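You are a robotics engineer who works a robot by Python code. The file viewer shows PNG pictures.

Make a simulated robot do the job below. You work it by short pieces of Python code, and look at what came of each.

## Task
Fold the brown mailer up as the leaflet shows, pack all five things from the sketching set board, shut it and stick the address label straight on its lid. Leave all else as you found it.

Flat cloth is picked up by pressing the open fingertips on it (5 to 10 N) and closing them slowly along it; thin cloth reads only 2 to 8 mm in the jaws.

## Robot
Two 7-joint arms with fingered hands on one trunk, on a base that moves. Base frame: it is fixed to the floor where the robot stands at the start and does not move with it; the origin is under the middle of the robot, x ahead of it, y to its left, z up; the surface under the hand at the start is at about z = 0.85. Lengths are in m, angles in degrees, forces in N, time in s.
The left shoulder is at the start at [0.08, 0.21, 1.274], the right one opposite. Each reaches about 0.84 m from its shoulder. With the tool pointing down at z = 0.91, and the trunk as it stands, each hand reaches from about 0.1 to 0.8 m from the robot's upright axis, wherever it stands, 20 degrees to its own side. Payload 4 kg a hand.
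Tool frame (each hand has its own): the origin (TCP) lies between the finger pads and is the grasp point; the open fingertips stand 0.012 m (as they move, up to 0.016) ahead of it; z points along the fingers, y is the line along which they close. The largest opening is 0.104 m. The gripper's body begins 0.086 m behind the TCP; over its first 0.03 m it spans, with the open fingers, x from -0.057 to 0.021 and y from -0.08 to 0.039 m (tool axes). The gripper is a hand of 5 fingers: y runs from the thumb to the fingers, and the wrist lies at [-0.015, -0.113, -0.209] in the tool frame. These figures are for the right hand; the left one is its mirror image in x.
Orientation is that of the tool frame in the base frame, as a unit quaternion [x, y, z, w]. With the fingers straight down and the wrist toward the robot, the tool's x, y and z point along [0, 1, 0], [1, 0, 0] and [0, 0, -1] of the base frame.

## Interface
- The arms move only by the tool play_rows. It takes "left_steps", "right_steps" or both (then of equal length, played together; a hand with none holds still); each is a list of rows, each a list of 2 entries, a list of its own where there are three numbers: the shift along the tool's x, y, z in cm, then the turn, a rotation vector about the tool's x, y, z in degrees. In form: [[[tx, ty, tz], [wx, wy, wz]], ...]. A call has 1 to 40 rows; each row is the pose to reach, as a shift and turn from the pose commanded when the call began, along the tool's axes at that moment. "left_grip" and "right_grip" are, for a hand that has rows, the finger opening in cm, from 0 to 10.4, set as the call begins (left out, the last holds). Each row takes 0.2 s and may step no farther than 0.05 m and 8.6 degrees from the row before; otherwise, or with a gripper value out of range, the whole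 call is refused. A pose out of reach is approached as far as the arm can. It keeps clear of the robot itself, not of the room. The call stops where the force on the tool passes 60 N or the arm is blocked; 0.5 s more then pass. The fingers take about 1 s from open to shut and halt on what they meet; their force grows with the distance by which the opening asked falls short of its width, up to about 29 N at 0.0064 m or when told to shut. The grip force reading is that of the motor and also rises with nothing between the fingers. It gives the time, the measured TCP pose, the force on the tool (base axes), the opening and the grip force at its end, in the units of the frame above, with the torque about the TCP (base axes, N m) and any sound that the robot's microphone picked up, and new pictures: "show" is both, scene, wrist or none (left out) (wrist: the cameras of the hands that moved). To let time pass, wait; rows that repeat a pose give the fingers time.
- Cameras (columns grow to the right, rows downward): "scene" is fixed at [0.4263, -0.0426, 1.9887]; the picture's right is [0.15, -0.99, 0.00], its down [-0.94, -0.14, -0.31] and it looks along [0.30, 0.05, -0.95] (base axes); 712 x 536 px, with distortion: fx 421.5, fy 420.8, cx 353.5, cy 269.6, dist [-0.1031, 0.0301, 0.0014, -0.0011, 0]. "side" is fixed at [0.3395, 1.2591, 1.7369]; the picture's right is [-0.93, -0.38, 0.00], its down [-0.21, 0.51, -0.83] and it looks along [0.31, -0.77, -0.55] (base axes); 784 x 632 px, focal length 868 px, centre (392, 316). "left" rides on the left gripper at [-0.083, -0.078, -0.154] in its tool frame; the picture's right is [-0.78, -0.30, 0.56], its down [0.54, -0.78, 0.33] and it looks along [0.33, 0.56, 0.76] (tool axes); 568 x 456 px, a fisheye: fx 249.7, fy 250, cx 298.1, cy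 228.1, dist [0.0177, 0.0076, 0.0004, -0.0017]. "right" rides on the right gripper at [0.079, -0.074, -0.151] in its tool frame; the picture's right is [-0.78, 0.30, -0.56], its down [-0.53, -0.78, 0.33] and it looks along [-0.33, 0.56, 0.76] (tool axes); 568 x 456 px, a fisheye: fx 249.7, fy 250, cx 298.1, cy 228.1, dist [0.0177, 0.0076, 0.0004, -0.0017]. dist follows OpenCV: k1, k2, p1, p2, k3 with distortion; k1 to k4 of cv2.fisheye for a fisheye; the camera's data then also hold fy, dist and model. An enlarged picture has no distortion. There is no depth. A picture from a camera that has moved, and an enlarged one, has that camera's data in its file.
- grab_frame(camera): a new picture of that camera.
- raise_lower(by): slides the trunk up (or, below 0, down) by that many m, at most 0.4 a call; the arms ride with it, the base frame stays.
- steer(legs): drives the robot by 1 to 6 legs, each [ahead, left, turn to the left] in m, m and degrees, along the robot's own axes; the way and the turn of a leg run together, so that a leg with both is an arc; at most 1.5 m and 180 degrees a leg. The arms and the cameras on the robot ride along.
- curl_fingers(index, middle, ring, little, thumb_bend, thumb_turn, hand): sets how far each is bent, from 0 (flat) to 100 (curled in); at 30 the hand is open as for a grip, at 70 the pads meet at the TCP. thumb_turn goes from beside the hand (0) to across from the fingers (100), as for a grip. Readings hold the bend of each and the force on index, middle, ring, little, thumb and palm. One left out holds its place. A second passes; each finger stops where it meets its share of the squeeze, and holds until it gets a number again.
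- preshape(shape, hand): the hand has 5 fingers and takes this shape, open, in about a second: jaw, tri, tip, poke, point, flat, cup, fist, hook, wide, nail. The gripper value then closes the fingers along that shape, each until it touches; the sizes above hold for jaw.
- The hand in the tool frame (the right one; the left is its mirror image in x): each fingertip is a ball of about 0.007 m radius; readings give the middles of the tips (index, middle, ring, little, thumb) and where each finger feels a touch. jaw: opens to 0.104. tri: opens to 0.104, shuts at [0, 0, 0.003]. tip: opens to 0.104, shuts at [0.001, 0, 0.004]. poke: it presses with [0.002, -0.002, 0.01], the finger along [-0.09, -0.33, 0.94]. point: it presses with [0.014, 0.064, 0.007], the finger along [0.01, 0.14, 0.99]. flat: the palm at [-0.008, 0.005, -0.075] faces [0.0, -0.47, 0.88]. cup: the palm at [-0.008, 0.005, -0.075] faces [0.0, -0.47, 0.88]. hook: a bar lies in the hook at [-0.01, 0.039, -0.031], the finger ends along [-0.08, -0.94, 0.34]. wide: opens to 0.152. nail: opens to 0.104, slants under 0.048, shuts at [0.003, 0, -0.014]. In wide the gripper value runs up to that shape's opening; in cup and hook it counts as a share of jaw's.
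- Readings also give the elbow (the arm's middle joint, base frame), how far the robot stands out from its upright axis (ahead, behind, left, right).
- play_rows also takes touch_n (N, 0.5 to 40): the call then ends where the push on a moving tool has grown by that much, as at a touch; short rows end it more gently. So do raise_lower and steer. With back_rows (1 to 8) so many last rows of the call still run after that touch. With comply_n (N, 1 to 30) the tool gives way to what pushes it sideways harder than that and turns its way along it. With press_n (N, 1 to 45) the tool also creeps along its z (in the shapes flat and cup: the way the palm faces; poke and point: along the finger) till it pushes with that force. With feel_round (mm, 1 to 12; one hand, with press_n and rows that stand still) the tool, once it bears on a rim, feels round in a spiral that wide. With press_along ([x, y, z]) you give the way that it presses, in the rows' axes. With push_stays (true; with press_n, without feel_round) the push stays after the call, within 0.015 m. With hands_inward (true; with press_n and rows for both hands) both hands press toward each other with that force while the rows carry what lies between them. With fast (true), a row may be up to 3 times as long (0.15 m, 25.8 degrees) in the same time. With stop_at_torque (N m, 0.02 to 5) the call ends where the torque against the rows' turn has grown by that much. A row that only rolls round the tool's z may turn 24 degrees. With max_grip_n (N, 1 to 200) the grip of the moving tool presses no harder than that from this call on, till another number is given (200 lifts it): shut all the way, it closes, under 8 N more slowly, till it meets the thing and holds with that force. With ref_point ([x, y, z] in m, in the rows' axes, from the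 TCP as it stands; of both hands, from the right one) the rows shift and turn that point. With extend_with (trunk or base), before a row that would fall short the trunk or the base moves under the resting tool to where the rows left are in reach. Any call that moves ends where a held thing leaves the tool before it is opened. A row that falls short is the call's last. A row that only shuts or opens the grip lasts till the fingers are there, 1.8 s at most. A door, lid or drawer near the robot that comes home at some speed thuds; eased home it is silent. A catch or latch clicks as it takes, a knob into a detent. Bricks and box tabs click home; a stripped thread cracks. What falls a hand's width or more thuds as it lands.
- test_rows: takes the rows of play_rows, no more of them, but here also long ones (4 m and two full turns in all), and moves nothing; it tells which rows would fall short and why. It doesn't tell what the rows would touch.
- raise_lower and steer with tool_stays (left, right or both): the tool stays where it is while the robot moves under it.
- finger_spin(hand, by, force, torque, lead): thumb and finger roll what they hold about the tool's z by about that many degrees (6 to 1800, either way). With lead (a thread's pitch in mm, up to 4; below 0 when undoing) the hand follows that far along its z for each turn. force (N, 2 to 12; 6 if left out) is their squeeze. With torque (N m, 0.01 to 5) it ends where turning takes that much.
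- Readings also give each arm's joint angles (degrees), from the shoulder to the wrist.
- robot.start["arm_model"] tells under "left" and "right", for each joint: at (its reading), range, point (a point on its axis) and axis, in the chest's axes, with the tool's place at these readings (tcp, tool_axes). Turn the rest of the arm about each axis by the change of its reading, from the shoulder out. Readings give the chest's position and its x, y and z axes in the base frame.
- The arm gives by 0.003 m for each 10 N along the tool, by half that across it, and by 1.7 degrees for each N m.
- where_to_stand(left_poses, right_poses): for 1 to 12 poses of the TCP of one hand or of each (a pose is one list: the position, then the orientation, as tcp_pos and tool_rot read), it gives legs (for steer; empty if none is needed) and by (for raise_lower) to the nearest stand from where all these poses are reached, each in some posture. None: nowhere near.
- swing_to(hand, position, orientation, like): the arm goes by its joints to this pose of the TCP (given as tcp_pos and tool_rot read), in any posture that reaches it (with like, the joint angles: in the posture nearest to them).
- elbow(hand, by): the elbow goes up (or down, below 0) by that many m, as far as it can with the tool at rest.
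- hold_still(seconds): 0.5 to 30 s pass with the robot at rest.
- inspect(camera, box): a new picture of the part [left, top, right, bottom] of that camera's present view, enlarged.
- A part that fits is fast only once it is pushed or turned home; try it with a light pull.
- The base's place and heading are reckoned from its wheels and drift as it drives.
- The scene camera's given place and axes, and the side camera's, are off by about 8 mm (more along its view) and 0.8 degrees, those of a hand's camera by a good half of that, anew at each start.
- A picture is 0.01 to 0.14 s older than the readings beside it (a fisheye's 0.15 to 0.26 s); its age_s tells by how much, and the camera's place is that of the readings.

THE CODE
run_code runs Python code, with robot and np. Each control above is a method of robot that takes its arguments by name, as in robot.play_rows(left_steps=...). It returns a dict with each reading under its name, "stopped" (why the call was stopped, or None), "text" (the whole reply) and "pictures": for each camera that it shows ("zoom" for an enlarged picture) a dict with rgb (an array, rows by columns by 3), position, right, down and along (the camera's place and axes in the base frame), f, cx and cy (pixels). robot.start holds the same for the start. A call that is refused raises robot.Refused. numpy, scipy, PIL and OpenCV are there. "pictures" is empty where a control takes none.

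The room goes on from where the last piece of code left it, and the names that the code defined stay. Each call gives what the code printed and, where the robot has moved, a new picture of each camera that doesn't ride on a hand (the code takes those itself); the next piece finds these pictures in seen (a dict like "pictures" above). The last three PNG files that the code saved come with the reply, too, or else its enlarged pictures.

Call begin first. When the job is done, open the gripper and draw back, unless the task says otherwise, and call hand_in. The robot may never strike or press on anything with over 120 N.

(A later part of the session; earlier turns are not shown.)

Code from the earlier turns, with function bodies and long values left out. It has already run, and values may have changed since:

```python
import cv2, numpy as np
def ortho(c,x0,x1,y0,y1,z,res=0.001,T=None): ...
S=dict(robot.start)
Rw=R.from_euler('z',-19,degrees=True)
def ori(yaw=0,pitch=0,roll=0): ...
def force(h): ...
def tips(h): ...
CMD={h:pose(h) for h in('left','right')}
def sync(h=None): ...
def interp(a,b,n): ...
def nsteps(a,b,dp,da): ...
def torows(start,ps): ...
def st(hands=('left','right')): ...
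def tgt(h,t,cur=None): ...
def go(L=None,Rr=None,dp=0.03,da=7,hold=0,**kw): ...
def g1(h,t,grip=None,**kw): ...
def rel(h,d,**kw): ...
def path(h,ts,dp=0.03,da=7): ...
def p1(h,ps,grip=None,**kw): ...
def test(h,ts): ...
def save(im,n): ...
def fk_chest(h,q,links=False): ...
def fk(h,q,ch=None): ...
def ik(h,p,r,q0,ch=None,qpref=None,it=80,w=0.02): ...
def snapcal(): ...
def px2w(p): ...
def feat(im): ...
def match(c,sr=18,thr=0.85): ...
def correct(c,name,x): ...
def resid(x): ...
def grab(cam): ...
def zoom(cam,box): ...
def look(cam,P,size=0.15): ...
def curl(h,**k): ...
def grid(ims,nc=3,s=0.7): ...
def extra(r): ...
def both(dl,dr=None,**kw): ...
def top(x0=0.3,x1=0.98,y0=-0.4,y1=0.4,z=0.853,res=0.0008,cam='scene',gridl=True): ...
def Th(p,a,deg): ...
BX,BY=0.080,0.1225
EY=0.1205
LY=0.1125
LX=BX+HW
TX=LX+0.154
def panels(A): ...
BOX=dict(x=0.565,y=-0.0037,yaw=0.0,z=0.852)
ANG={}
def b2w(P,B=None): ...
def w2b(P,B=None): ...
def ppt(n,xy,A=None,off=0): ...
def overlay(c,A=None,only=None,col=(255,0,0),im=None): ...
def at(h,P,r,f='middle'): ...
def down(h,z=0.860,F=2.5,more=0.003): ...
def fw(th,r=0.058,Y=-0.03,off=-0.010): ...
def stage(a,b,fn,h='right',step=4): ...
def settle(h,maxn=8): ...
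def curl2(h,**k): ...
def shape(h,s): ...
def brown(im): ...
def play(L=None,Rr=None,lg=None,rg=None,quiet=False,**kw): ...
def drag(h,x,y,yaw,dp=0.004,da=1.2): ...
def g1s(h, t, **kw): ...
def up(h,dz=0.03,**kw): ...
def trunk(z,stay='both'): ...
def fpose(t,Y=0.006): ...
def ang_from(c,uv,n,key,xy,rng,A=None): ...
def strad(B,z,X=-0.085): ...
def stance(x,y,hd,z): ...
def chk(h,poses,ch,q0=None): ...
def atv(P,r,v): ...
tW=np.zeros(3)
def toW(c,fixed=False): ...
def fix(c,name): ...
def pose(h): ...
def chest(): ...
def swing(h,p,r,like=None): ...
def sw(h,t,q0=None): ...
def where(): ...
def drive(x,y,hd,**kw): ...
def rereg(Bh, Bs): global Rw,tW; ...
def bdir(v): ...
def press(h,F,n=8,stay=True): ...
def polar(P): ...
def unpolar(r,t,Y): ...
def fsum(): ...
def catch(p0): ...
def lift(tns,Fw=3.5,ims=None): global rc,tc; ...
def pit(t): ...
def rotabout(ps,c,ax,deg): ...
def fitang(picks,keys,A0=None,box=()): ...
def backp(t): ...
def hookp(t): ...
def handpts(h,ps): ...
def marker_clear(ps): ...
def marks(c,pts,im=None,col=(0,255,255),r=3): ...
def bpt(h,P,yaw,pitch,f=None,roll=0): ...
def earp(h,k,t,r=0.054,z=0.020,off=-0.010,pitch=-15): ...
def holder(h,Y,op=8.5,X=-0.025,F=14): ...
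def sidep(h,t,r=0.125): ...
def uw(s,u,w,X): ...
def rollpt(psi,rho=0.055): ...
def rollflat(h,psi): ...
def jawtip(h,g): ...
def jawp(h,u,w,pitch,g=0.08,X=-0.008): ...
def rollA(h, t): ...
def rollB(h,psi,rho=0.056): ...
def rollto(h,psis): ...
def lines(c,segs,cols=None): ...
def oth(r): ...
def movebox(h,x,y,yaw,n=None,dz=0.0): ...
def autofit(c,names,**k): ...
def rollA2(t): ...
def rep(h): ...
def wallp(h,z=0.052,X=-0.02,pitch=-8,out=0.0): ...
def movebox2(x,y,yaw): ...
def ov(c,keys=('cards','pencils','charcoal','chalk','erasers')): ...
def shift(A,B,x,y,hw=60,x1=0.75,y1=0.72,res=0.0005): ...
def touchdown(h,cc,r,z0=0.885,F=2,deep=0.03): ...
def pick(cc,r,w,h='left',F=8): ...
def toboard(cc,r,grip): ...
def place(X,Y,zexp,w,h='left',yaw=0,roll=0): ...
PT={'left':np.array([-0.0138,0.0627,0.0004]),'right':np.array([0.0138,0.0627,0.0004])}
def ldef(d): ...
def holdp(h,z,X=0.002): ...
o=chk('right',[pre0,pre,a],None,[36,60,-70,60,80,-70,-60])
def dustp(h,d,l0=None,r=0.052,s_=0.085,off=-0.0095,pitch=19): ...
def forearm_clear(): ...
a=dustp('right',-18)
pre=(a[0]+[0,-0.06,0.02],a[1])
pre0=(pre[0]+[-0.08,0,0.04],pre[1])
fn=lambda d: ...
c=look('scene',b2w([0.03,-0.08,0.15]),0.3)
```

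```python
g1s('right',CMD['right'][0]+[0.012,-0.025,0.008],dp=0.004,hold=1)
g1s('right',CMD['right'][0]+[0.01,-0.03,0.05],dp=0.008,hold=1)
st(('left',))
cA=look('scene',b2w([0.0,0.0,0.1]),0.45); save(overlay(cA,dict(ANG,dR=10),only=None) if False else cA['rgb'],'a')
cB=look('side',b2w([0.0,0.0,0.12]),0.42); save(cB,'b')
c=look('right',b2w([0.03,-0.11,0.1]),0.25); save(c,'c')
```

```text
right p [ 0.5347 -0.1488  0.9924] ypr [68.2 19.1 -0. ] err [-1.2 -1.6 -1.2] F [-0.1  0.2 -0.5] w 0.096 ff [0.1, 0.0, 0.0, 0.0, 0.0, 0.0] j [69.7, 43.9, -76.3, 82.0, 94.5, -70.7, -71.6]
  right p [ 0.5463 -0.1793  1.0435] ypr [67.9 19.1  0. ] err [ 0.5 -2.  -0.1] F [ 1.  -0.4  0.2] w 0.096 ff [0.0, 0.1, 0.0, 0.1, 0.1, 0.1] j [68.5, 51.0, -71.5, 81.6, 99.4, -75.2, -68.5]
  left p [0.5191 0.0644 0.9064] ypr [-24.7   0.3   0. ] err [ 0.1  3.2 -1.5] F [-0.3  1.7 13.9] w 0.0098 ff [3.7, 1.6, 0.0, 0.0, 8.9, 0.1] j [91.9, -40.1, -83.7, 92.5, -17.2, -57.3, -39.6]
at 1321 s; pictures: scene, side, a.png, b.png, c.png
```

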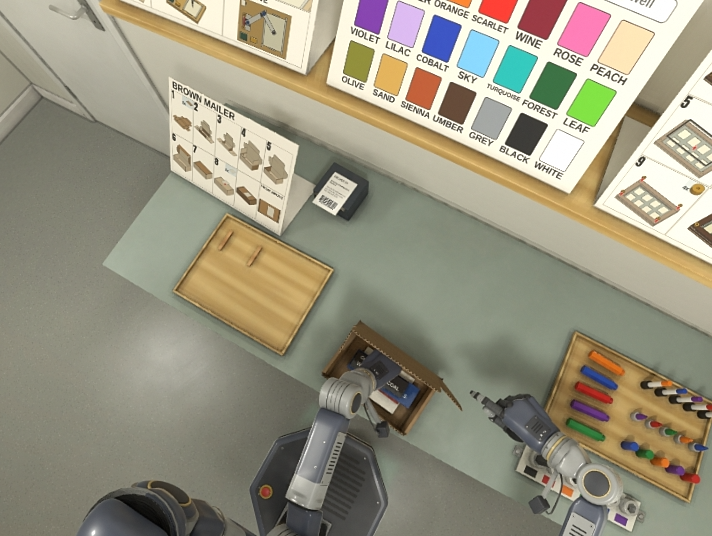

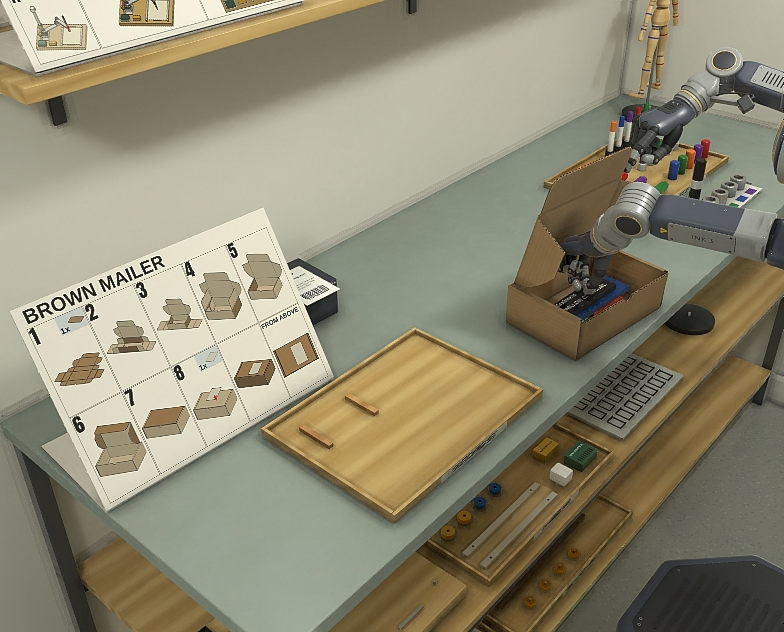

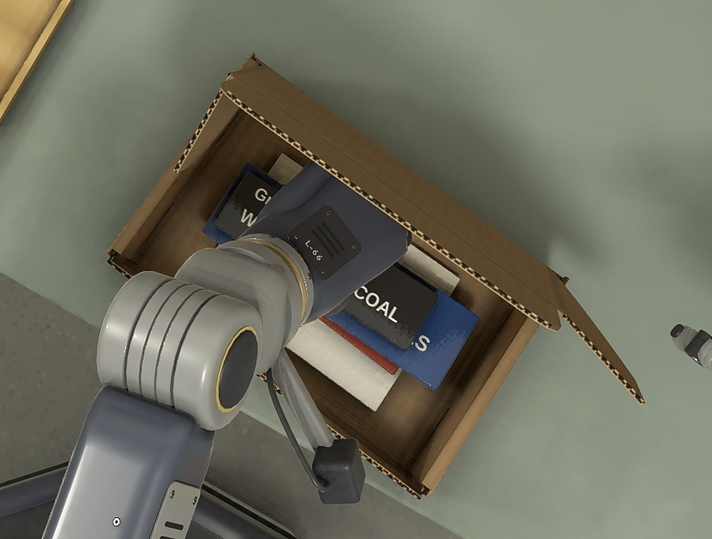

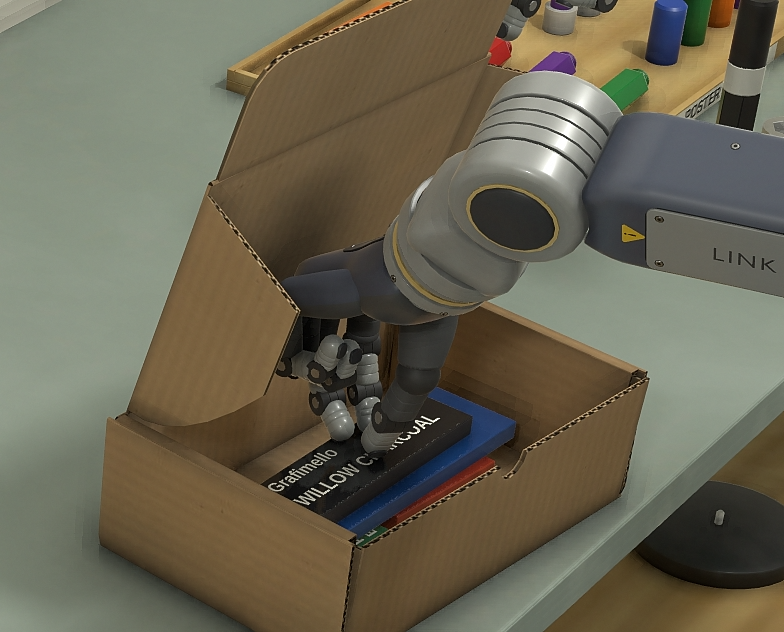

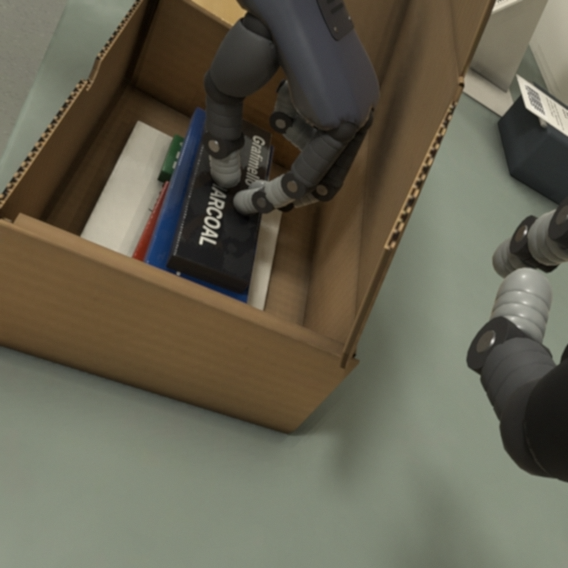

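```python
BOX['yaw']=-8; ANG.update(l=20,dR=15)
picks=[(cA,'f',(-BX-0.077,EY),(108,254)),(cA,'f',(-BX-0.077,-EY),(421,497)),(cA,'b',(LX,EY),(252,55)),(cA,'b',(LX,-EY),(567,278)),
(cA,'l',(TX,-LY),(560,313)),(cA,'dR',(0.285,-0.181),(644,403)),(cA,'dL',(0.285,0.181),(176,171)),
(cB,'f',(-BX-0.077,EY),(356,547)),(cB,'f',(-BX-0.077,-EY),(646,378)),(cB,'l',(TX,LY),(210,184)),(cB,'dL',(0.285,0.181),(300,312)),(cB,'base',(BX,BY),(99,544)),(cB,'base',(-BX,-BY),(620,496))]
fitang(picks,['f','b','l','dL','dR'],box=('x','y','yaw'))
save(overlay(cA,ANG),'a'); save(overlay(cB,ANG),'b')
```

```text
{'f': 88.9, 'b': 89.8, 'l': 16.6, 'dL': 93.3, 'dR': 13.4} {'x': np.float64(0.5134), 'y': np.float64(0.0696), 'yaw': np.float64(-7.611)} res [ 0.6  2.3 -1.2 -3.2  3.8 -0.3 -5.4 -3.5  0.8  3.3  0.   0.  -1.4  0.   2.2 -0.1 -1.9  0.8  1.1  0.4 -0.7 -3.9  0.7 -2.7  0.1  1.4]
at 1321 s; pictures: a.png, b.png
```

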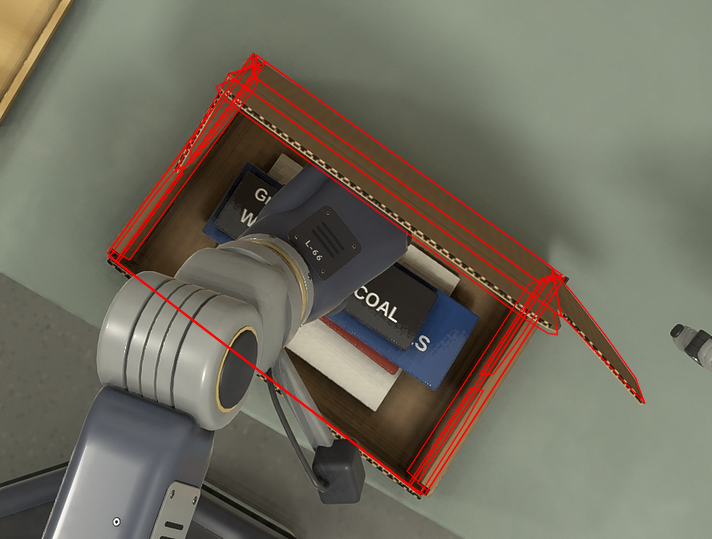

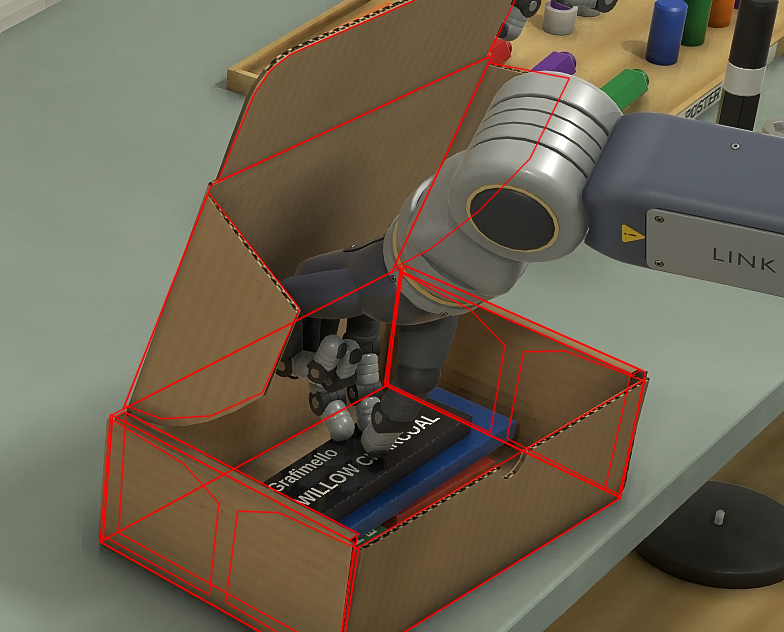

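```python
BOX.update(x=float(BOX['x'])+0.002,y=float(BOX['y']),yaw=float(BOX['yaw']))
def lidin(h,l,s_=0.135,Y=-0.088,yaw=28,pitch=30,off=0.0095):
    return at(h,ppt('l',(LX+s_,Y),dict(ANG,l=l),off),ori(BOX['yaw']+yaw,pitch),PT[h])
a=lidin('right',28)
g1('right',(CMD['right'][0]+[-0.10,0.01,0.02],ori(55,25)),dp=0.02,quiet=True)
print(chk('right',[a,lidin('right',-25)],None,S['right_joint angles']))
g1('right',a,dp=0.015,touch_n=4)
fn=lambda l: lidin('right',l)
stage(28,5,fn,'right',step=2); stage(5,-10,fn,'right',step=2); stage(-10,-22,fn,'right',step=2)
c=look('side',b2w([0.04,0.0,0.15]),0.42); save(overlay(c,dict(ANG,l=-22)),'a')
stage(-22,20,fn,'right',step=4)
c=look('side',b2w([0.04,0.0,0.15]),0.42); save(overlay(c,dict(ANG,l=0)),'b')
```

```text
[(np.float64(0.0), np.float64(9.0), array([  77.,   58., -138.,  123.,  -35.,  -45.,   86.]), array([ 0.18, -0.41,  1.19])), (np.float64(0.0), np.float64(36.0), array([  65.,   55., -111.,  106.,   -7.,  -33.,   66.]), array([ 0.22, -0.39,  1.18]))]
  right p [ 0.4658 -0.0518  1.0152] ypr [20.5 29.9  0. ] err [-0.5 -1.   0.2] F [ 1.   0.1 -0.5] w 0.096 ff [0.0, 0.1, 0.1, 0.1, 0.0, 0.0] j [30.4, -29.6, -23.8, 123.7, 34.2, -42.7, -50.7]
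5 F [-0.5  0.3 -0.3] ff [0.8, 0.0, 0.0, 0.1, 0.1, 0.0] other [ 1.   0.2 13.4] err [ 0.3 -1.7 -0.4]
-10 F [-0.5  0.   0.1] ff [1.0, 0.0, 0.1, 0.1, 0.0, 0.0] other [-0.4  0.3 14. ] err [-0.7 -2.2 -0.4]
-22 F [-2.1  0.5  0. ] ff [1.5, 0.1, 0.0, 0.0, 0.0, 0.1] other [ 0.1  0.8 14.7] err [-0.1 -0.9 -0.1]
20 F [ 0.  -0.3  0.6] ff [0.1, 0.0, 0.0, 0.0, 0.0, 0.1] other [-0.4  0.6 13.6] err [-0.5 -2.2 -0.4]
at 1341 s; pictures: scene, side, a.png, b.png
```

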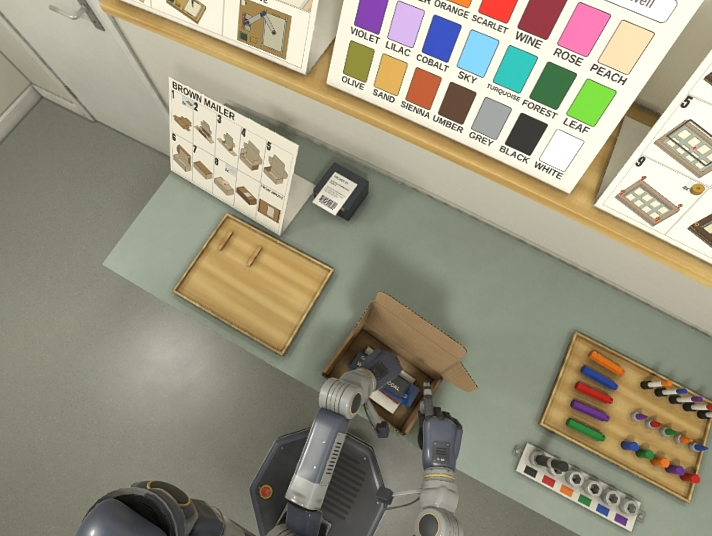

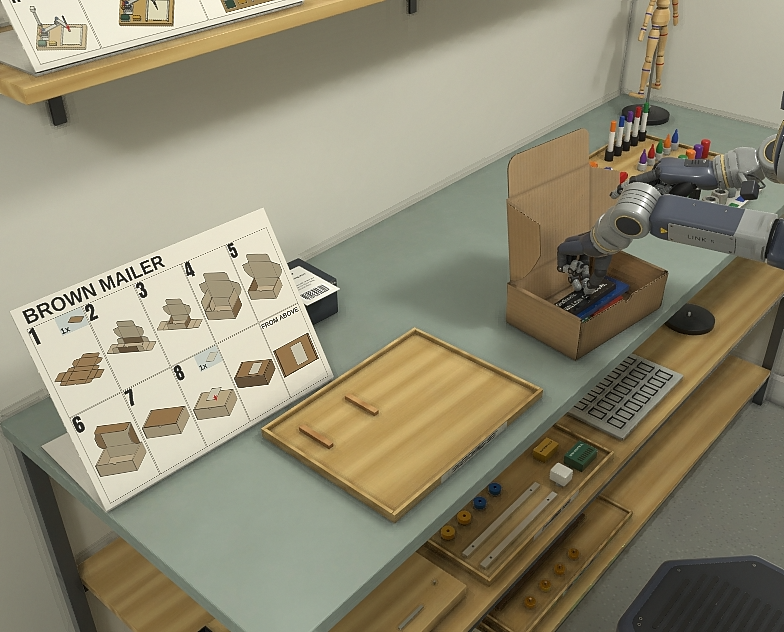

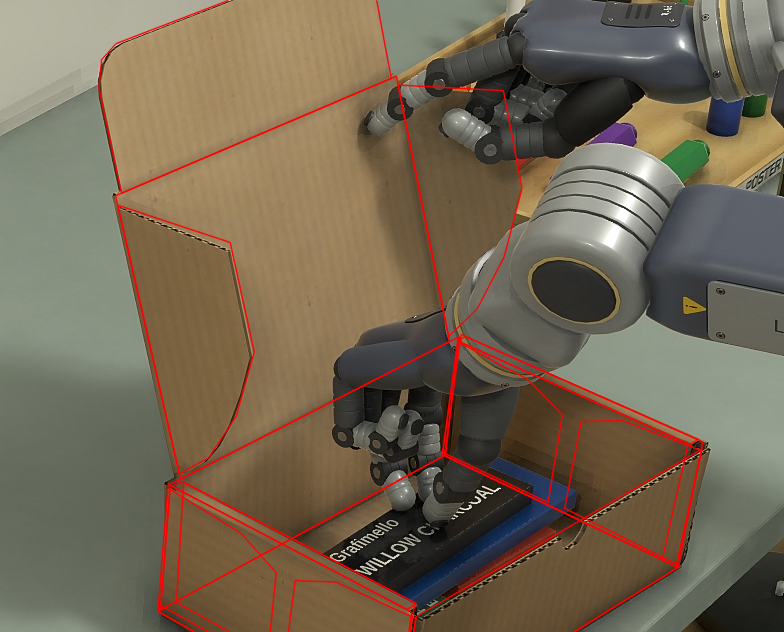

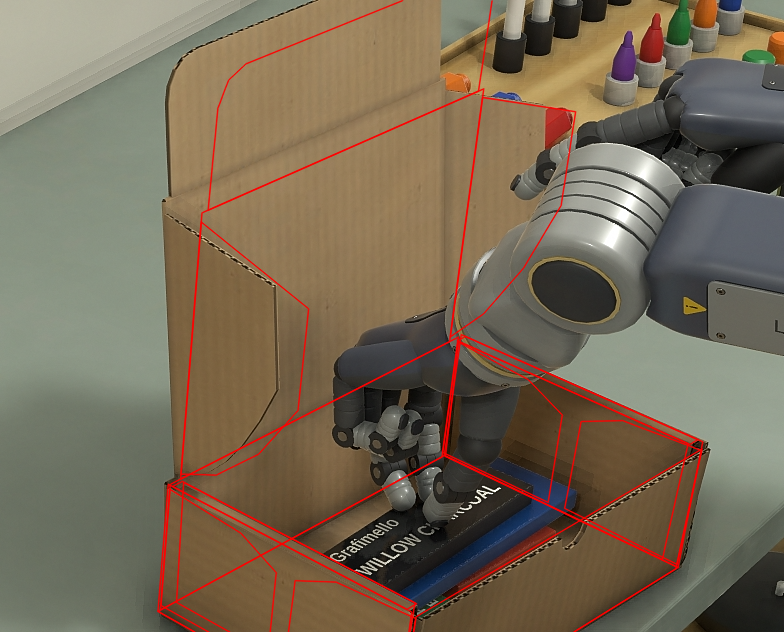

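```python
ANG.update(l=-10)
a=dustp('right',-6,l0=-11); pre=(a[0]+[0,-0.06,0.02],a[1]); pre0=(pre[0]+[-0.11,0,0.05],pre[1])
o=chk('right',[pre0,pre,a],None,[36,60,-70,60,80,-70,-60]); print(o); print([marker_clear([p]) for p in (pre0,pre,a)],[marker_clear([dustp('right',d,l0=-8)]) for d in (20,45,60,90)])
g1('right',(CMD['right'][0]+[-0.02,-0.07,0.05],ori(40,22)),dp=0.02,quiet=True)
swing('right',pre0[0],pre0[1],o[0][2]); print(forearm_clear())
g1('right',pre,dp=0.015,quiet=True); g1('right',a,dp=0.01,touch_n=3); print(forearm_clear())
fn=lambda d: dustp('right',d,l0=np.interp(d,[0,40],[-11,-6]))
for u,v in ((-6,15),(15,30),(30,45),(45,60),(60,75),(75,90)):
    stage(u,v,fn,'right',step=2.5)
    if v==45: c=look('scene',b2w([0.03,-0.08,0.15]),0.3); save(overlay(c,dict(ANG,l=-6+ldef(45),dR=45)),'a')
    if S['right_finger forces'][0]>5: print('too hard'); break
c=look('scene',b2w([0.03,-0.08,0.15]),0.3); save(overlay(c,dict(ANG,l=-6,dR=90)),'b')
```

```text
[(np.float64(0.0), np.float64(28.0), array([ 75.,  57., -74.,  80., 109., -87., -79.]), array([ 0.17, -0.4 ,  1.17])), (np.float64(0.0), np.float64(29.0), array([ 50.,  60., -64.,  45., 108., -86., -93.]), array([ 0.28, -0.36,  1.18])), (np.float64(0.0), np.float64(35.0), array([ 47.,  54., -63.,  52., 103., -80., -87.]), array([ 0.28, -0.34,  1.16]))]
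[np.float64(0.122), np.float64(0.098), np.float64(0.098)] [np.float64(0.091), np.float64(0.098), np.float64(0.107), np.float64(0.134)]
  right p [ 0.4946 -0.2274  1.0608] ypr [77.3 19.1 -0.3] err [-0.2  0.6 -0.7] F [-0.   0.6  0.4] w 0.096 ff [0.1, 0.0, 0.1, 0.1, 0.0, 0.0] j [75.4, 53.8, -70.2, 80.7, 105.8, -89.4, -77.8]
0.16
  right p [ 0.6045 -0.167   0.9903] ypr [77.3 19.  -0.1] err [-0.2  0.9 -1.2] F [-0.7  0.7  0.1] w 0.096 ff [0.1, 0.0, 0.0, 0.1, 0.0, 0.0] j [49.0, 55.3, -67.3, 53.9, 105.8, -78.0, -87.5]
0.086
15 F [ 0.1 -0.7 -0.4] ff [0.5, 0.0, 0.1, 0.0, 0.0, 0.0] other [-0.3 -0.1 13.6] err [ 0.2  0.7 -1.7]
30 F [ 1.2 -1.8 -0.2] ff [1.5, 0.0, 0.0, 0.0, 0.0, 0.0] other [-0.3  0.6 13.2] err [ 2.   0.4 -0.5]
45 F [ 1.8 -1.9 -0.4] ff [2.8, 0.0, 0.0, 0.1, 0.1, 0.0] other [-0.8 -0.3 14.3] err [ 0.5  0.5 -1.1]
60 F [ 2.3 -4.3 -0.1] ff [4.0, 0.0, 0.0, 0.0, 0.1, 0.0] other [-0.4  0.7 13.8] err [ 1.  -1.8 -0.3]
75 F [ 1.7 -5.5 -2.1] ff [4.8, 0.1, 0.1, 0.1, 0.0, 0.0] other [-0.5  0.8 14.2] err [ 0.5 -1.5 -1.8]
90 F [ 1.4 -2.8 -0.7] ff [3.6, 0.0, 0.0, 0.0, 0.0, 0.0] other [ 0.2 -0.3 13.6] err [ 1.2 -2.6 -1.1]
at 1364 s; pictures: scene, side, a.png, b.png
```

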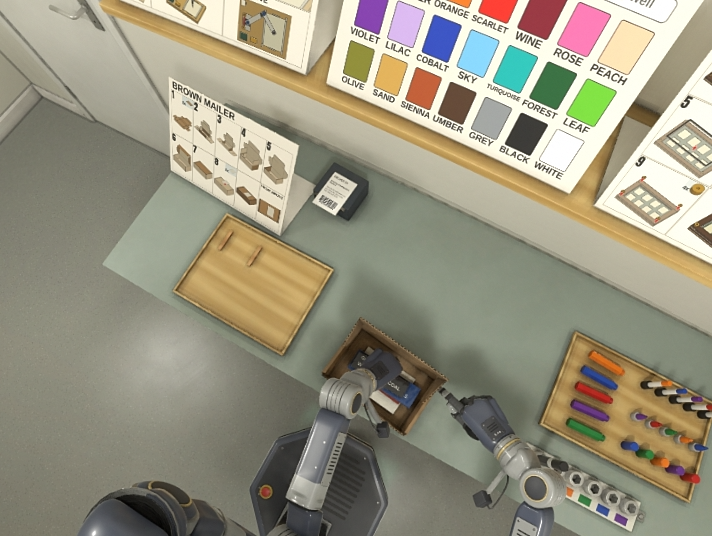

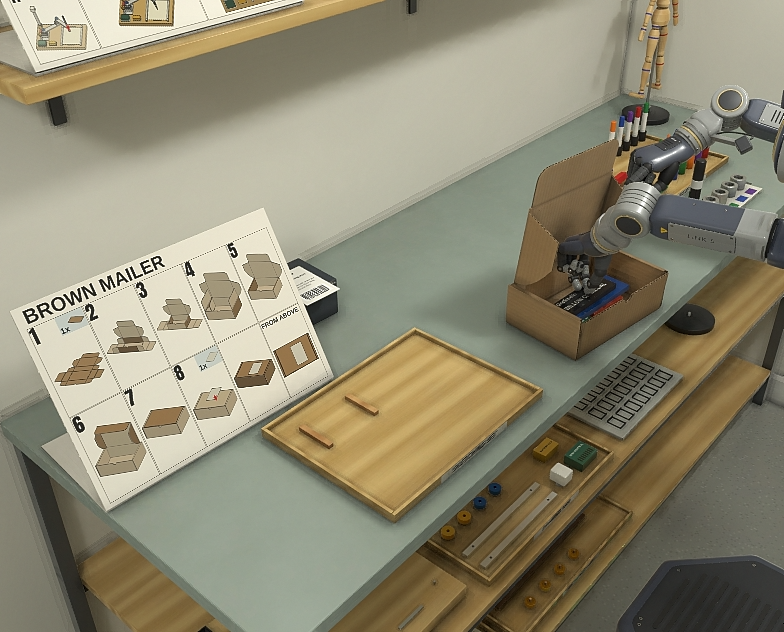

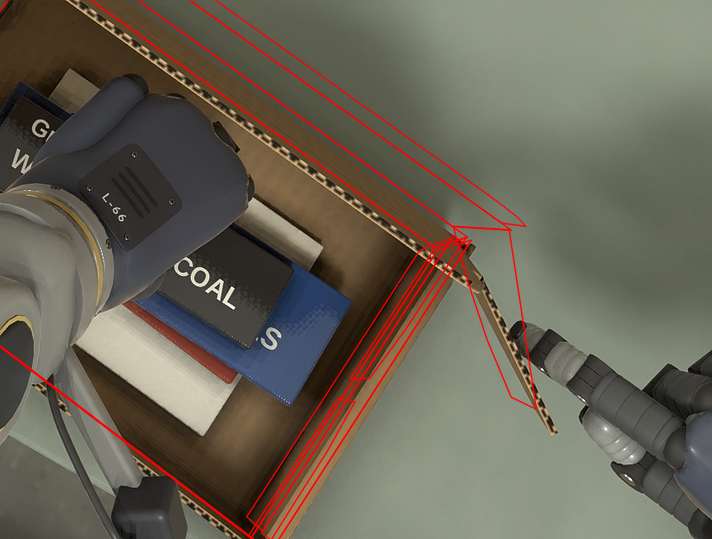

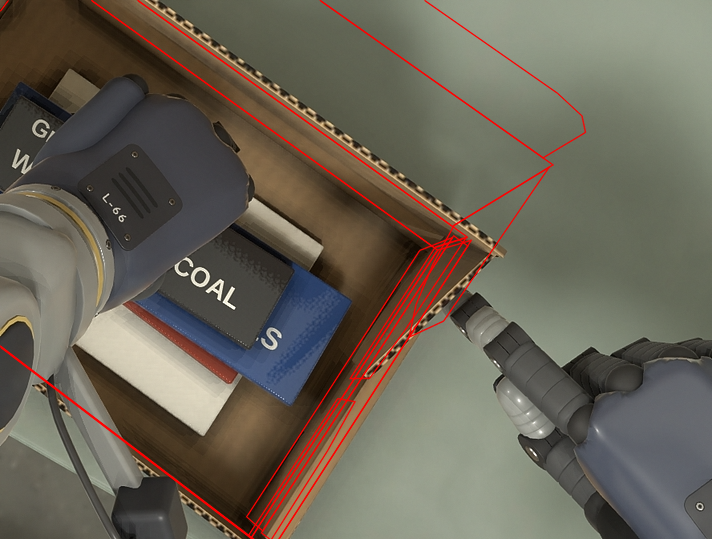

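```python
g1('right',dustp('right',92,l0=10),dp=0.003,hold=1)
fn=lambda d: dustp('right',d,l0=10)
stage(92,115,fn,'right',step=3); stage(115,132,fn,'right',step=3)
c=look('scene',b2w([0.03,-0.08,0.15]),0.3); save(overlay(c,dict(ANG,l=10+ldef(132),dR=132)),'a')
stage(132,75,fn,'right',step=5)
rel('right',[-0.01,-0.03,0.01],dp=0.01,quiet=True)
cA=look('scene',b2w([0.02,0.0,0.12]),0.42); save(overlay(cA,dict(ANG,l=8,dR=90)),'b')
cB=look('side',b2w([0.0,0.0,0.14]),0.42); save(overlay(cB,dict(ANG,l=8,dR=90)),'c')
```

```text
right p [ 0.4967 -0.1099  0.9865] ypr [60.2 19.1  0.3] err [ 0.4 -0.   0.2] F [-0.1 -1.5  0.4] w 0.0959 ff [1.0, 0.1, 0.0, 0.0, 0.1, 0.1] j [84.3, 33.9, -88.1, 98.1, 80.7, -64.7, -60.0]
115 F [-1.  -2.1 -0.2] ff [1.6, 0.0, 0.0, 0.0, 0.0, 0.0] other [ 0.6  0.  14. ] err [ 0.2  0.2 -0.3]
132 F [-0.6 -1.5  0.1] ff [2.0, 0.0, 0.1, 0.1, 0.1, 0.0] other [ 1.3 -0.3 12.9] err [ 1.1 -0.3 -1.3]
75 F [-1.2 -0.6 -0.3] ff [0.0, 0.0, 0.1, 0.1, 0.0, 0.0] other [ 0.2  0.3 13.4] err [ 0.5 -0.1 -1.4]
at 1375 s; pictures: scene, side, a.png, b.png, c.png
```

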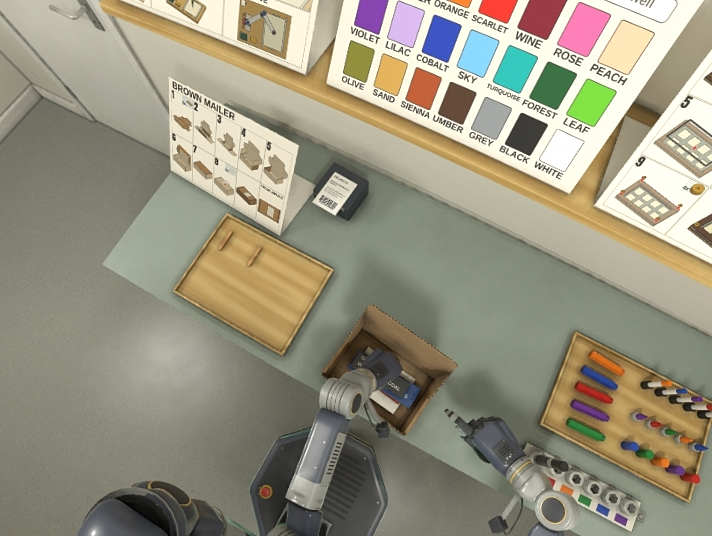

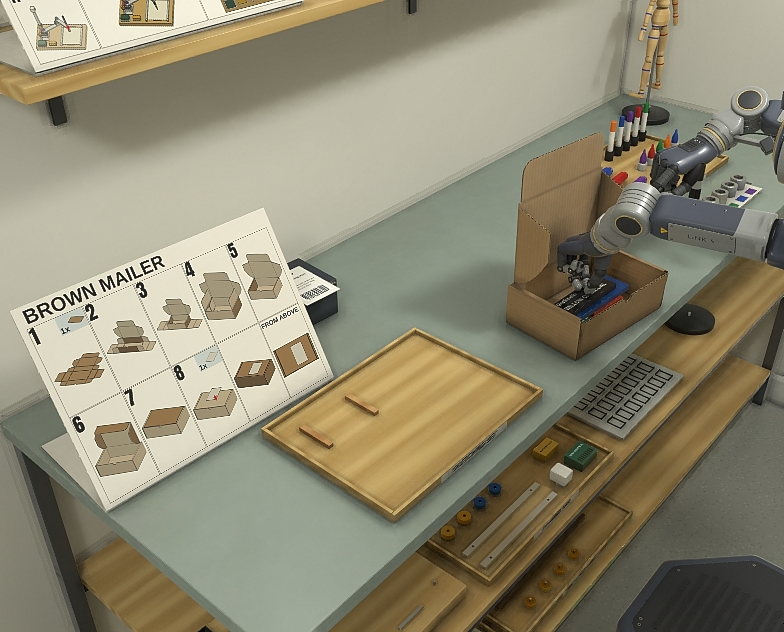

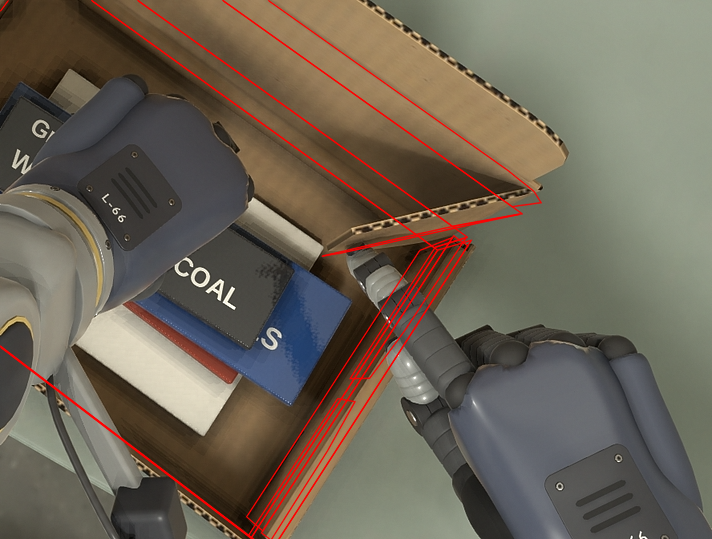

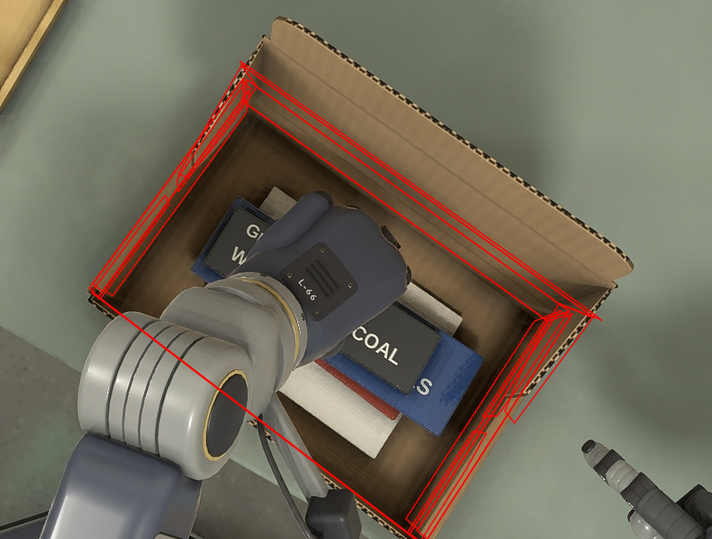

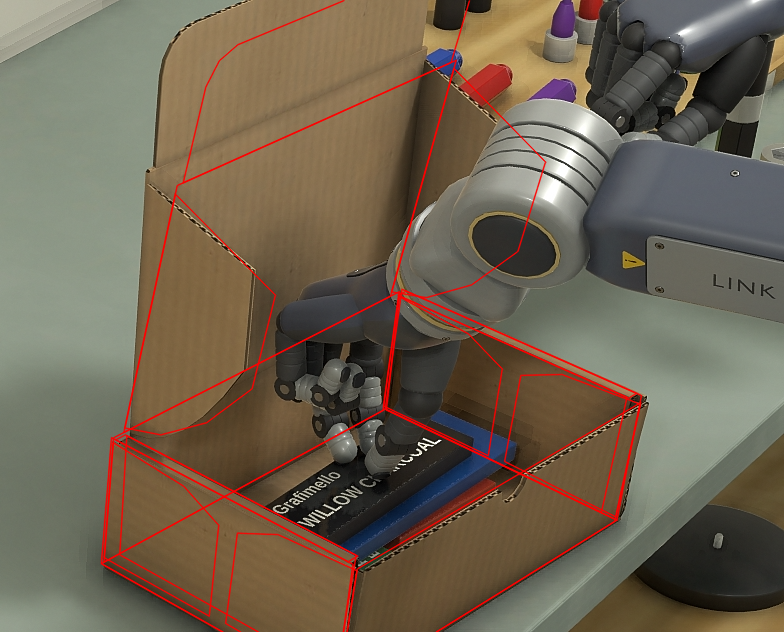

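```python
ANG.update(l=0,dR=93)
picks=[(cA,'l',(TX,-LY),(614,284)),(cA,'l',(TX,LY),(264,37)),(cA,'dR',(0.285,-0.181),(527,395)),(cA,'dL',(0.285,0.181),(196,150)),(cB,'l',(TX,LY),(149,172)),(cB,'dL',(0.285,0.181),(254,271)),(cA,'f',(-BX-0.077,EY),(89,294)),(cB,'f',(-BX-0.077,EY),(358,571)),(cB,'f',(-BX-0.077,-EY),(646,401)),(cB,'base',(BX,BY),(103,565))]
fitang(picks,['l','dL','dR','f'],box=('x','y','yaw'))
BOX.update(x=float(BOX['x'])+0.002,y=float(BOX['y']),yaw=float(BOX['yaw']))
up('left',0.012,dp=0.003); up('left',0.05)
g1('left',CMD['left'][0]+[-0.06,0,0.02],dp=0.015)
```

```text
{'l': 0.9, 'dL': 93.4, 'dR': 93.0, 'f': 87.7} {'x': np.float64(0.5153), 'y': np.float64(0.0693), 'yaw': np.float64(-7.562)} res [ 0.3  3.  -2.8 -0.7  0.4 -0.5 -2.3  0.3 -0.1 -2.2  0.1 -4.5  0.4  0.7  2.1 -1.1 -2.9  2.1 -1.5 -1.8]
  !! resync left [-1.   1.7 -6.6] 0.2
  left p [0.4582 0.0629 0.9824] ypr [-24.8   0.    0.1] err [ 0.1  0.  -0.9] F [-0.4  0.7  0.1] w 0.0095 ff [0.0, 0.1, 0.0, 0.0, 0.0, 0.0] j [77.3, -44.4, -80.6, 112.5, -23.3, -68.9, -36.1]
at 1379 s; pictures: scene, side
```

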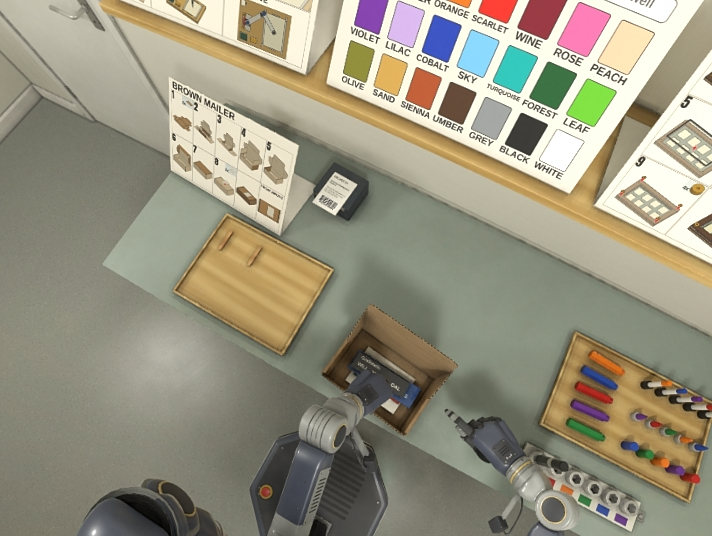

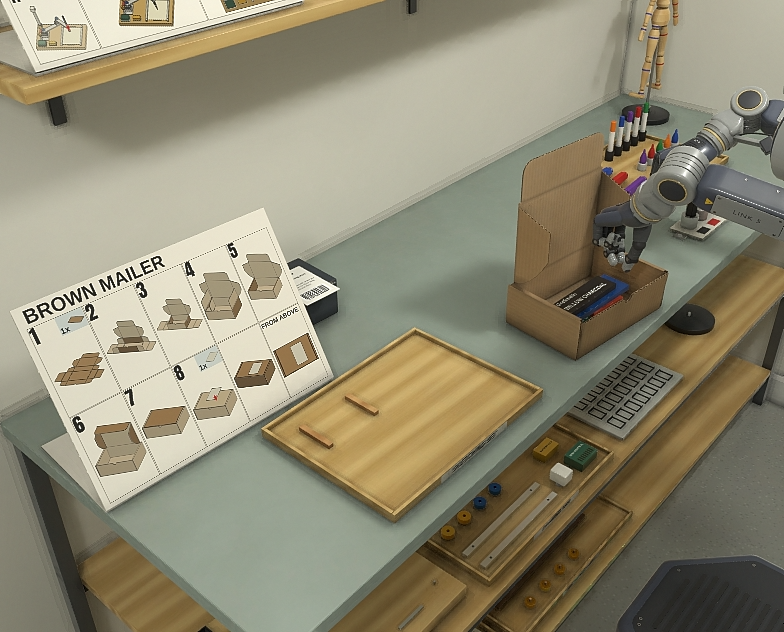

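```python
def tuckpin(t,l=None,Y=-0.02,r=0.060):
    l=np.interp(t,[0,30,100],[ANG['l'],-4,-10]) if l is None else l
    return at('right',ppt('t',(TX+r,Y),dict(ANG,l=l,t=t)),ori(BOX['yaw'],np.interp(t,[0,20,100],[18,26,70])),[0,0,0.0035])
def tuckpush(l,t,r=0.05,Y=0.035,pitch=None,yaw=15,off=-0.0088):
    pitch=np.interp(l+t,[70,140,165],[32,55,58]) if pitch is None else pitch
    return at('right',ppt('t',(TX+r,Y),dict(ANG,l=l,t=t),off),ori(BOX['yaw']+yaw,pitch),PT['right'])
def lidpush(l,s_=0.045,Y=0.05,off=-0.0088,yaw=-70,pitch=22):
    return at('left',ppt('l',(LX+s_,Y),dict(ANG,l=l),off),ori(BOX['yaw']+yaw,pitch),PT['left'])
for stn in ((-0.10,0.14,0,1.33),(-0.08,0.16,-8,1.30),(-0.10,0.16,-8,1.25),(-0.06,0.18,-15,1.30)):
    ch=stance(*stn); print(stn)
    o=chk('right',[tuckpin(t) for t in (0,30,60,100)],ch,[0,30,-20,90,5,-70,0]); print('  pin',[(int(a[0]),int(a[1])) for a in o],o[0][2],o[-1][2])
    o=chk('right',[tuckpush(*a) for a in ((0,72),(30,85),(55,88),(63,103),(72,103))],ch,[0,20,-20,90,5,-50,0]); print('  push',[(int(a[0]),int(a[1])) for a in o],o[0][2],o[-1][2])
    o=chk('left',[lidpush(l) for l in (55,75,90)],ch,[36,60,-70,60,80,-70,-60]); print('  lid',[(int(a[0]),int(a[1])) for a in o],o[0][2])
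```

```text
(-0.1, 0.14, 0, 1.33)
  pin [(0, 41), (0, 53), (0, 60), (0, 56)] [ -7.  52. -13.  74. -12. -74.  26.] [   5.   20.  -37.   71. -108.  -41.  115.]
  push [(0, 51), (0, 51), (0, 39), (0, 30), (0, 24)] [ -5.  20. -17.  96. -14. -49.  19.] [ -74.   -3.   39.   61. -139.  -44.  148.]
  lid [(115, 1), (108, 1), (113, 1)] [  -4.   73.  -33.    3.  101.  -70. -112.]
(-0.08, 0.16, -8, 1.3)
  pin [(0, 38), (0, 50), (0, 58), (0, 60)] [-12.  57. -16.  72.  -9. -77.  25.] [  -3.   21.  -33.   75. -104.  -36.  109.]
  push [(0, 50), (0, 46), (0, 41), (0, 33), (0, 28)] [ -8.  25. -20.  97.  -9. -53.  17.] [ -78.   -6.   37.   69. -135.  -39.  144.]
  lid [(0, 32), (0, 34), (0, 33)] [ 20.  56. -45.  34.  96. -66. -85.]
(-0.1, 0.16, -8, 1.25)
  pin [(0, 37), (0, 47), (0, 60), (0, 70)] [-13.  66. -15.  64.  -7. -78.  23.] [ -8.  26. -25.  77. -94. -32.  96.]
  push [(0, 51), (0, 43), (0, 54), (0, 35), (0, 32)] [ -9.  34. -19.  96.  -6. -60.  16.] [ -62.   -4.   26.   78. -132.  -28.  136.]
  lid [(0, 30), (0, 33), (0, 33)] [ 19.  62. -44.  32.  96. -68. -81.]
(-0.06, 0.18, -15, 1.3)
  pin [(0, 40), (0, 51), (0, 59), (0, 60)] [-16.  57. -18.  71.  -6. -75.  24.] [  -6.   22.  -35.   74. -104.  -35.  111.]
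  push [(0, 50), (0, 47), (0, 39), (0, 26), (0, 24)] [-11.  26. -22.  97.  -6. -52.  15.] [ -83.   -6.   38.   69. -140.  -36.  148.]
  lid [(0, 50), (0, 51), (0, 50)] [ 36.  48. -53.  52.  93. -63. -76.]
at 1379 s; pictures: none, as the robot has not moved
```

```python
g1('left',(np.array([0.44,0.26,1.03]),ori(-60,10)),quiet=True)
g1('right',(np.array([0.43,-0.10,1.06]),ori(45,15)),quiet=True)
drive(-0.06,0.18,-15,tool_stays='both'); trunk(1.29); st()
shape('left','point'); shape('right','jaw'); g1('right',CMD['right'],grip=4.0,hold=4,quiet=True)
a=tuckpin(0); pre=(a[0]+[-0.01,0,0.05],a[1]); pre0=(a[0]+[-0.13,-0.02,0.05],a[1])
o=chk('right',[pre0,pre,a],None,[0,30,-20,90,5,-70,0]); print(o)
swing('right',pre0[0],pre0[1],o[0][2])
g1('right',pre,dp=0.015,hold=1)
c=look('right',ppt('t',(TX+0.06,0.0)),0.25); save(overlay(c,ANG),'a')
c=look('side',ppt('t',(TX+0.06,0.0)),0.3); save(overlay(c,ANG),'b')
```

```text
at [ -0.058   0.177 -15.146   1.341]
chest [0.0015, 0.1854, 1.2904]
  left p [0.4398 0.2581 1.0291] ypr [-60.4  10.   -0.1] err [0. 0. 0.] F [ 0.  -0.4 -0.2] w 0.0095 ff [0.0, 0.0, 0.0, 0.1, 0.0, 0.0] j [67.8, 35.8, -59.5, 108.4, 63.3, -82.7, -30.9]
  right p [ 0.4305 -0.101   1.0608] ypr [44.9 14.8  0.2] err [0. 0. 0.] F [ 0.2 -0.2 -1.1] w 0.0 ff [0.0, 0.1, 0.0, 0.1, 0.1, 0.0] j [51.8, 60.3, -68.3, 87.2, 88.1, -64.5, -37.8]
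left [29.0, 100.0, 100.0, 100.0, 98.0, 88.0] [[-0.0139, 0.0627, -0.001], [0.0097, -0.008, -0.0571], [0.0242, -0.0105, -0.0617], [0.0373, -0.0096, -0.0672], [-0.0171, 0.0308, -0.0273]]
right [31.0, 30.0, 30.0, 30.0, 33.0, 97.0] [[0.0066, 0.0578, 0.0035], [-0.0112, 0.0583, 0.0039], [-0.0273, 0.06, 0.0004], [-0.0427, 0.057, -0.0191], [0.0015, -0.0601, 0.0022]]
[(np.float64(0.0), np.float64(14.0), array([ -19.,   51.,  -11.,  103.,  -10., -101.,   16.]), array([ 0.18, -0.04,  1.09])), (np.float64(0.0), np.float64(32.0), array([-23.,  63.,  -7.,  72., -11., -83.,  18.]), array([ 0.22, -0.02,  1.14])), (np.float64(0.0), np.float64(39.0), array([-23.,  58.,  -6.,  70., -13., -76.,  18.]), array([ 0.2 , -0.01,  1.11]))]
  right p [0.4595 0.0211 1.1986] ypr [-7.7 18.   0. ] err [-1.1  1.7  0.3] F [1.4 0.4 0.1] w 0.0398 ff [0.1, 0.1, 0.0, 0.1, 0.0, 0.0] j [20.1, 83.0, -67.8, 103.5, 35.9, -91.1, 62.2]
  right p [0.5808 0.0398 1.1987] ypr [-7.6 17.9 -0.1] err [0.2 0.3 0.4] F [0.  0.5 0.5] w 0.0398 ff [0.0, 0.0, 0.0, 0.0, 0.0, 0.0] j [6.9, 86.0, -68.0, 72.8, 34.8, -76.0, 53.2]
at 1405 s; pictures: scene, side, a.png, b.png
```

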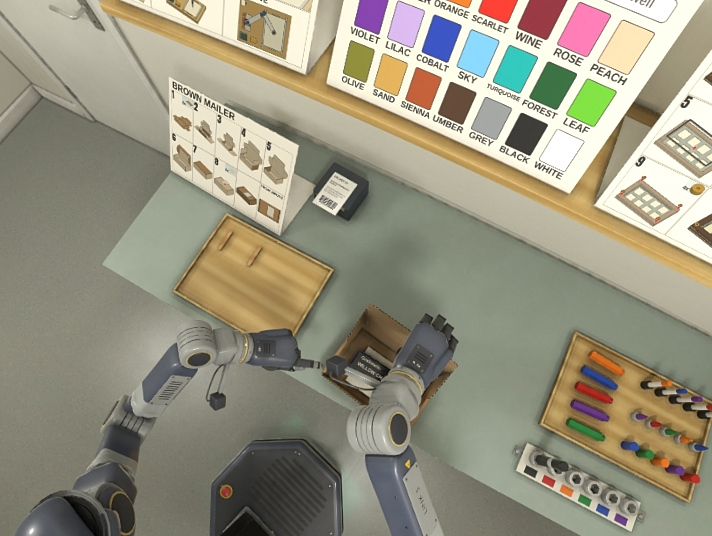

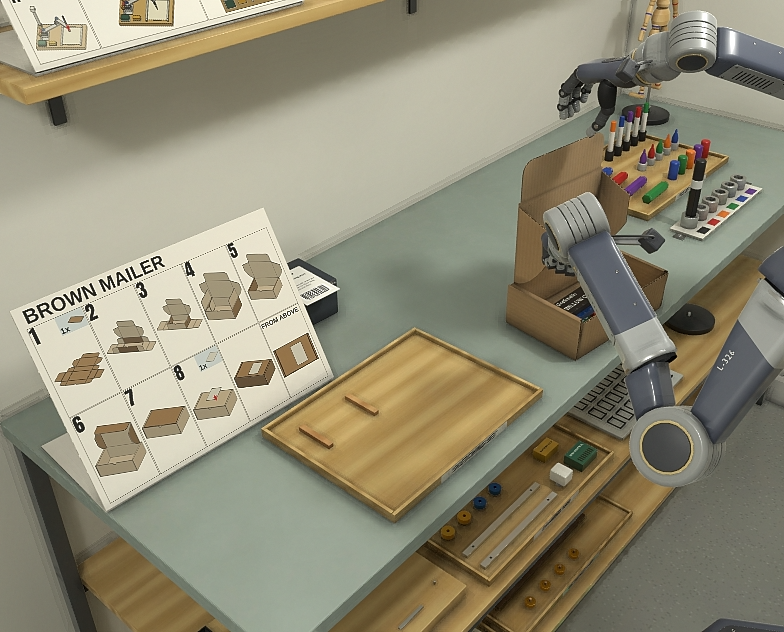

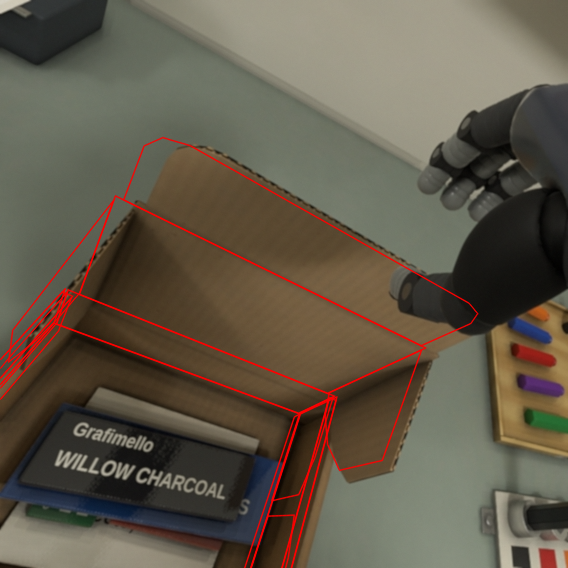

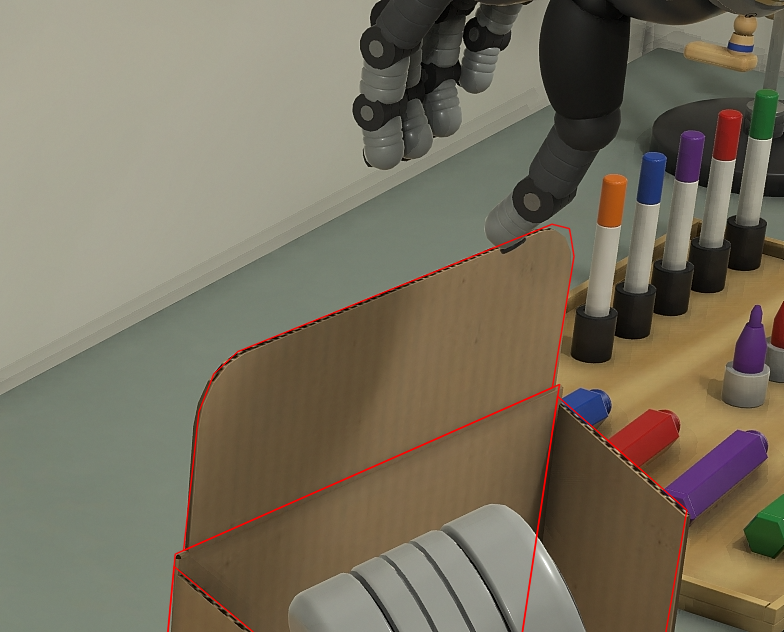

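```python
print(Rw.as_euler('xyz',degrees=True),tW)
cr=grab('right'); cl=grab('left')
save(ortho(cr,0.36,1.0,-0.55,0.72,0.856,0.0015),'a'); save(ortho(cl,0.36,1.0,-0.55,0.72,0.856,0.0015),'b'); save(ortho(seen_fix('scene') if 'seen_fix' in globals() else grab('scene'),0.36,1.0,-0.55,0.72,0.856,0.0015),'c')
```

```text
[  0.   0. -19.] [0. 0. 0.]
at 1405 s; pictures: a.png, b.png, c.png
```

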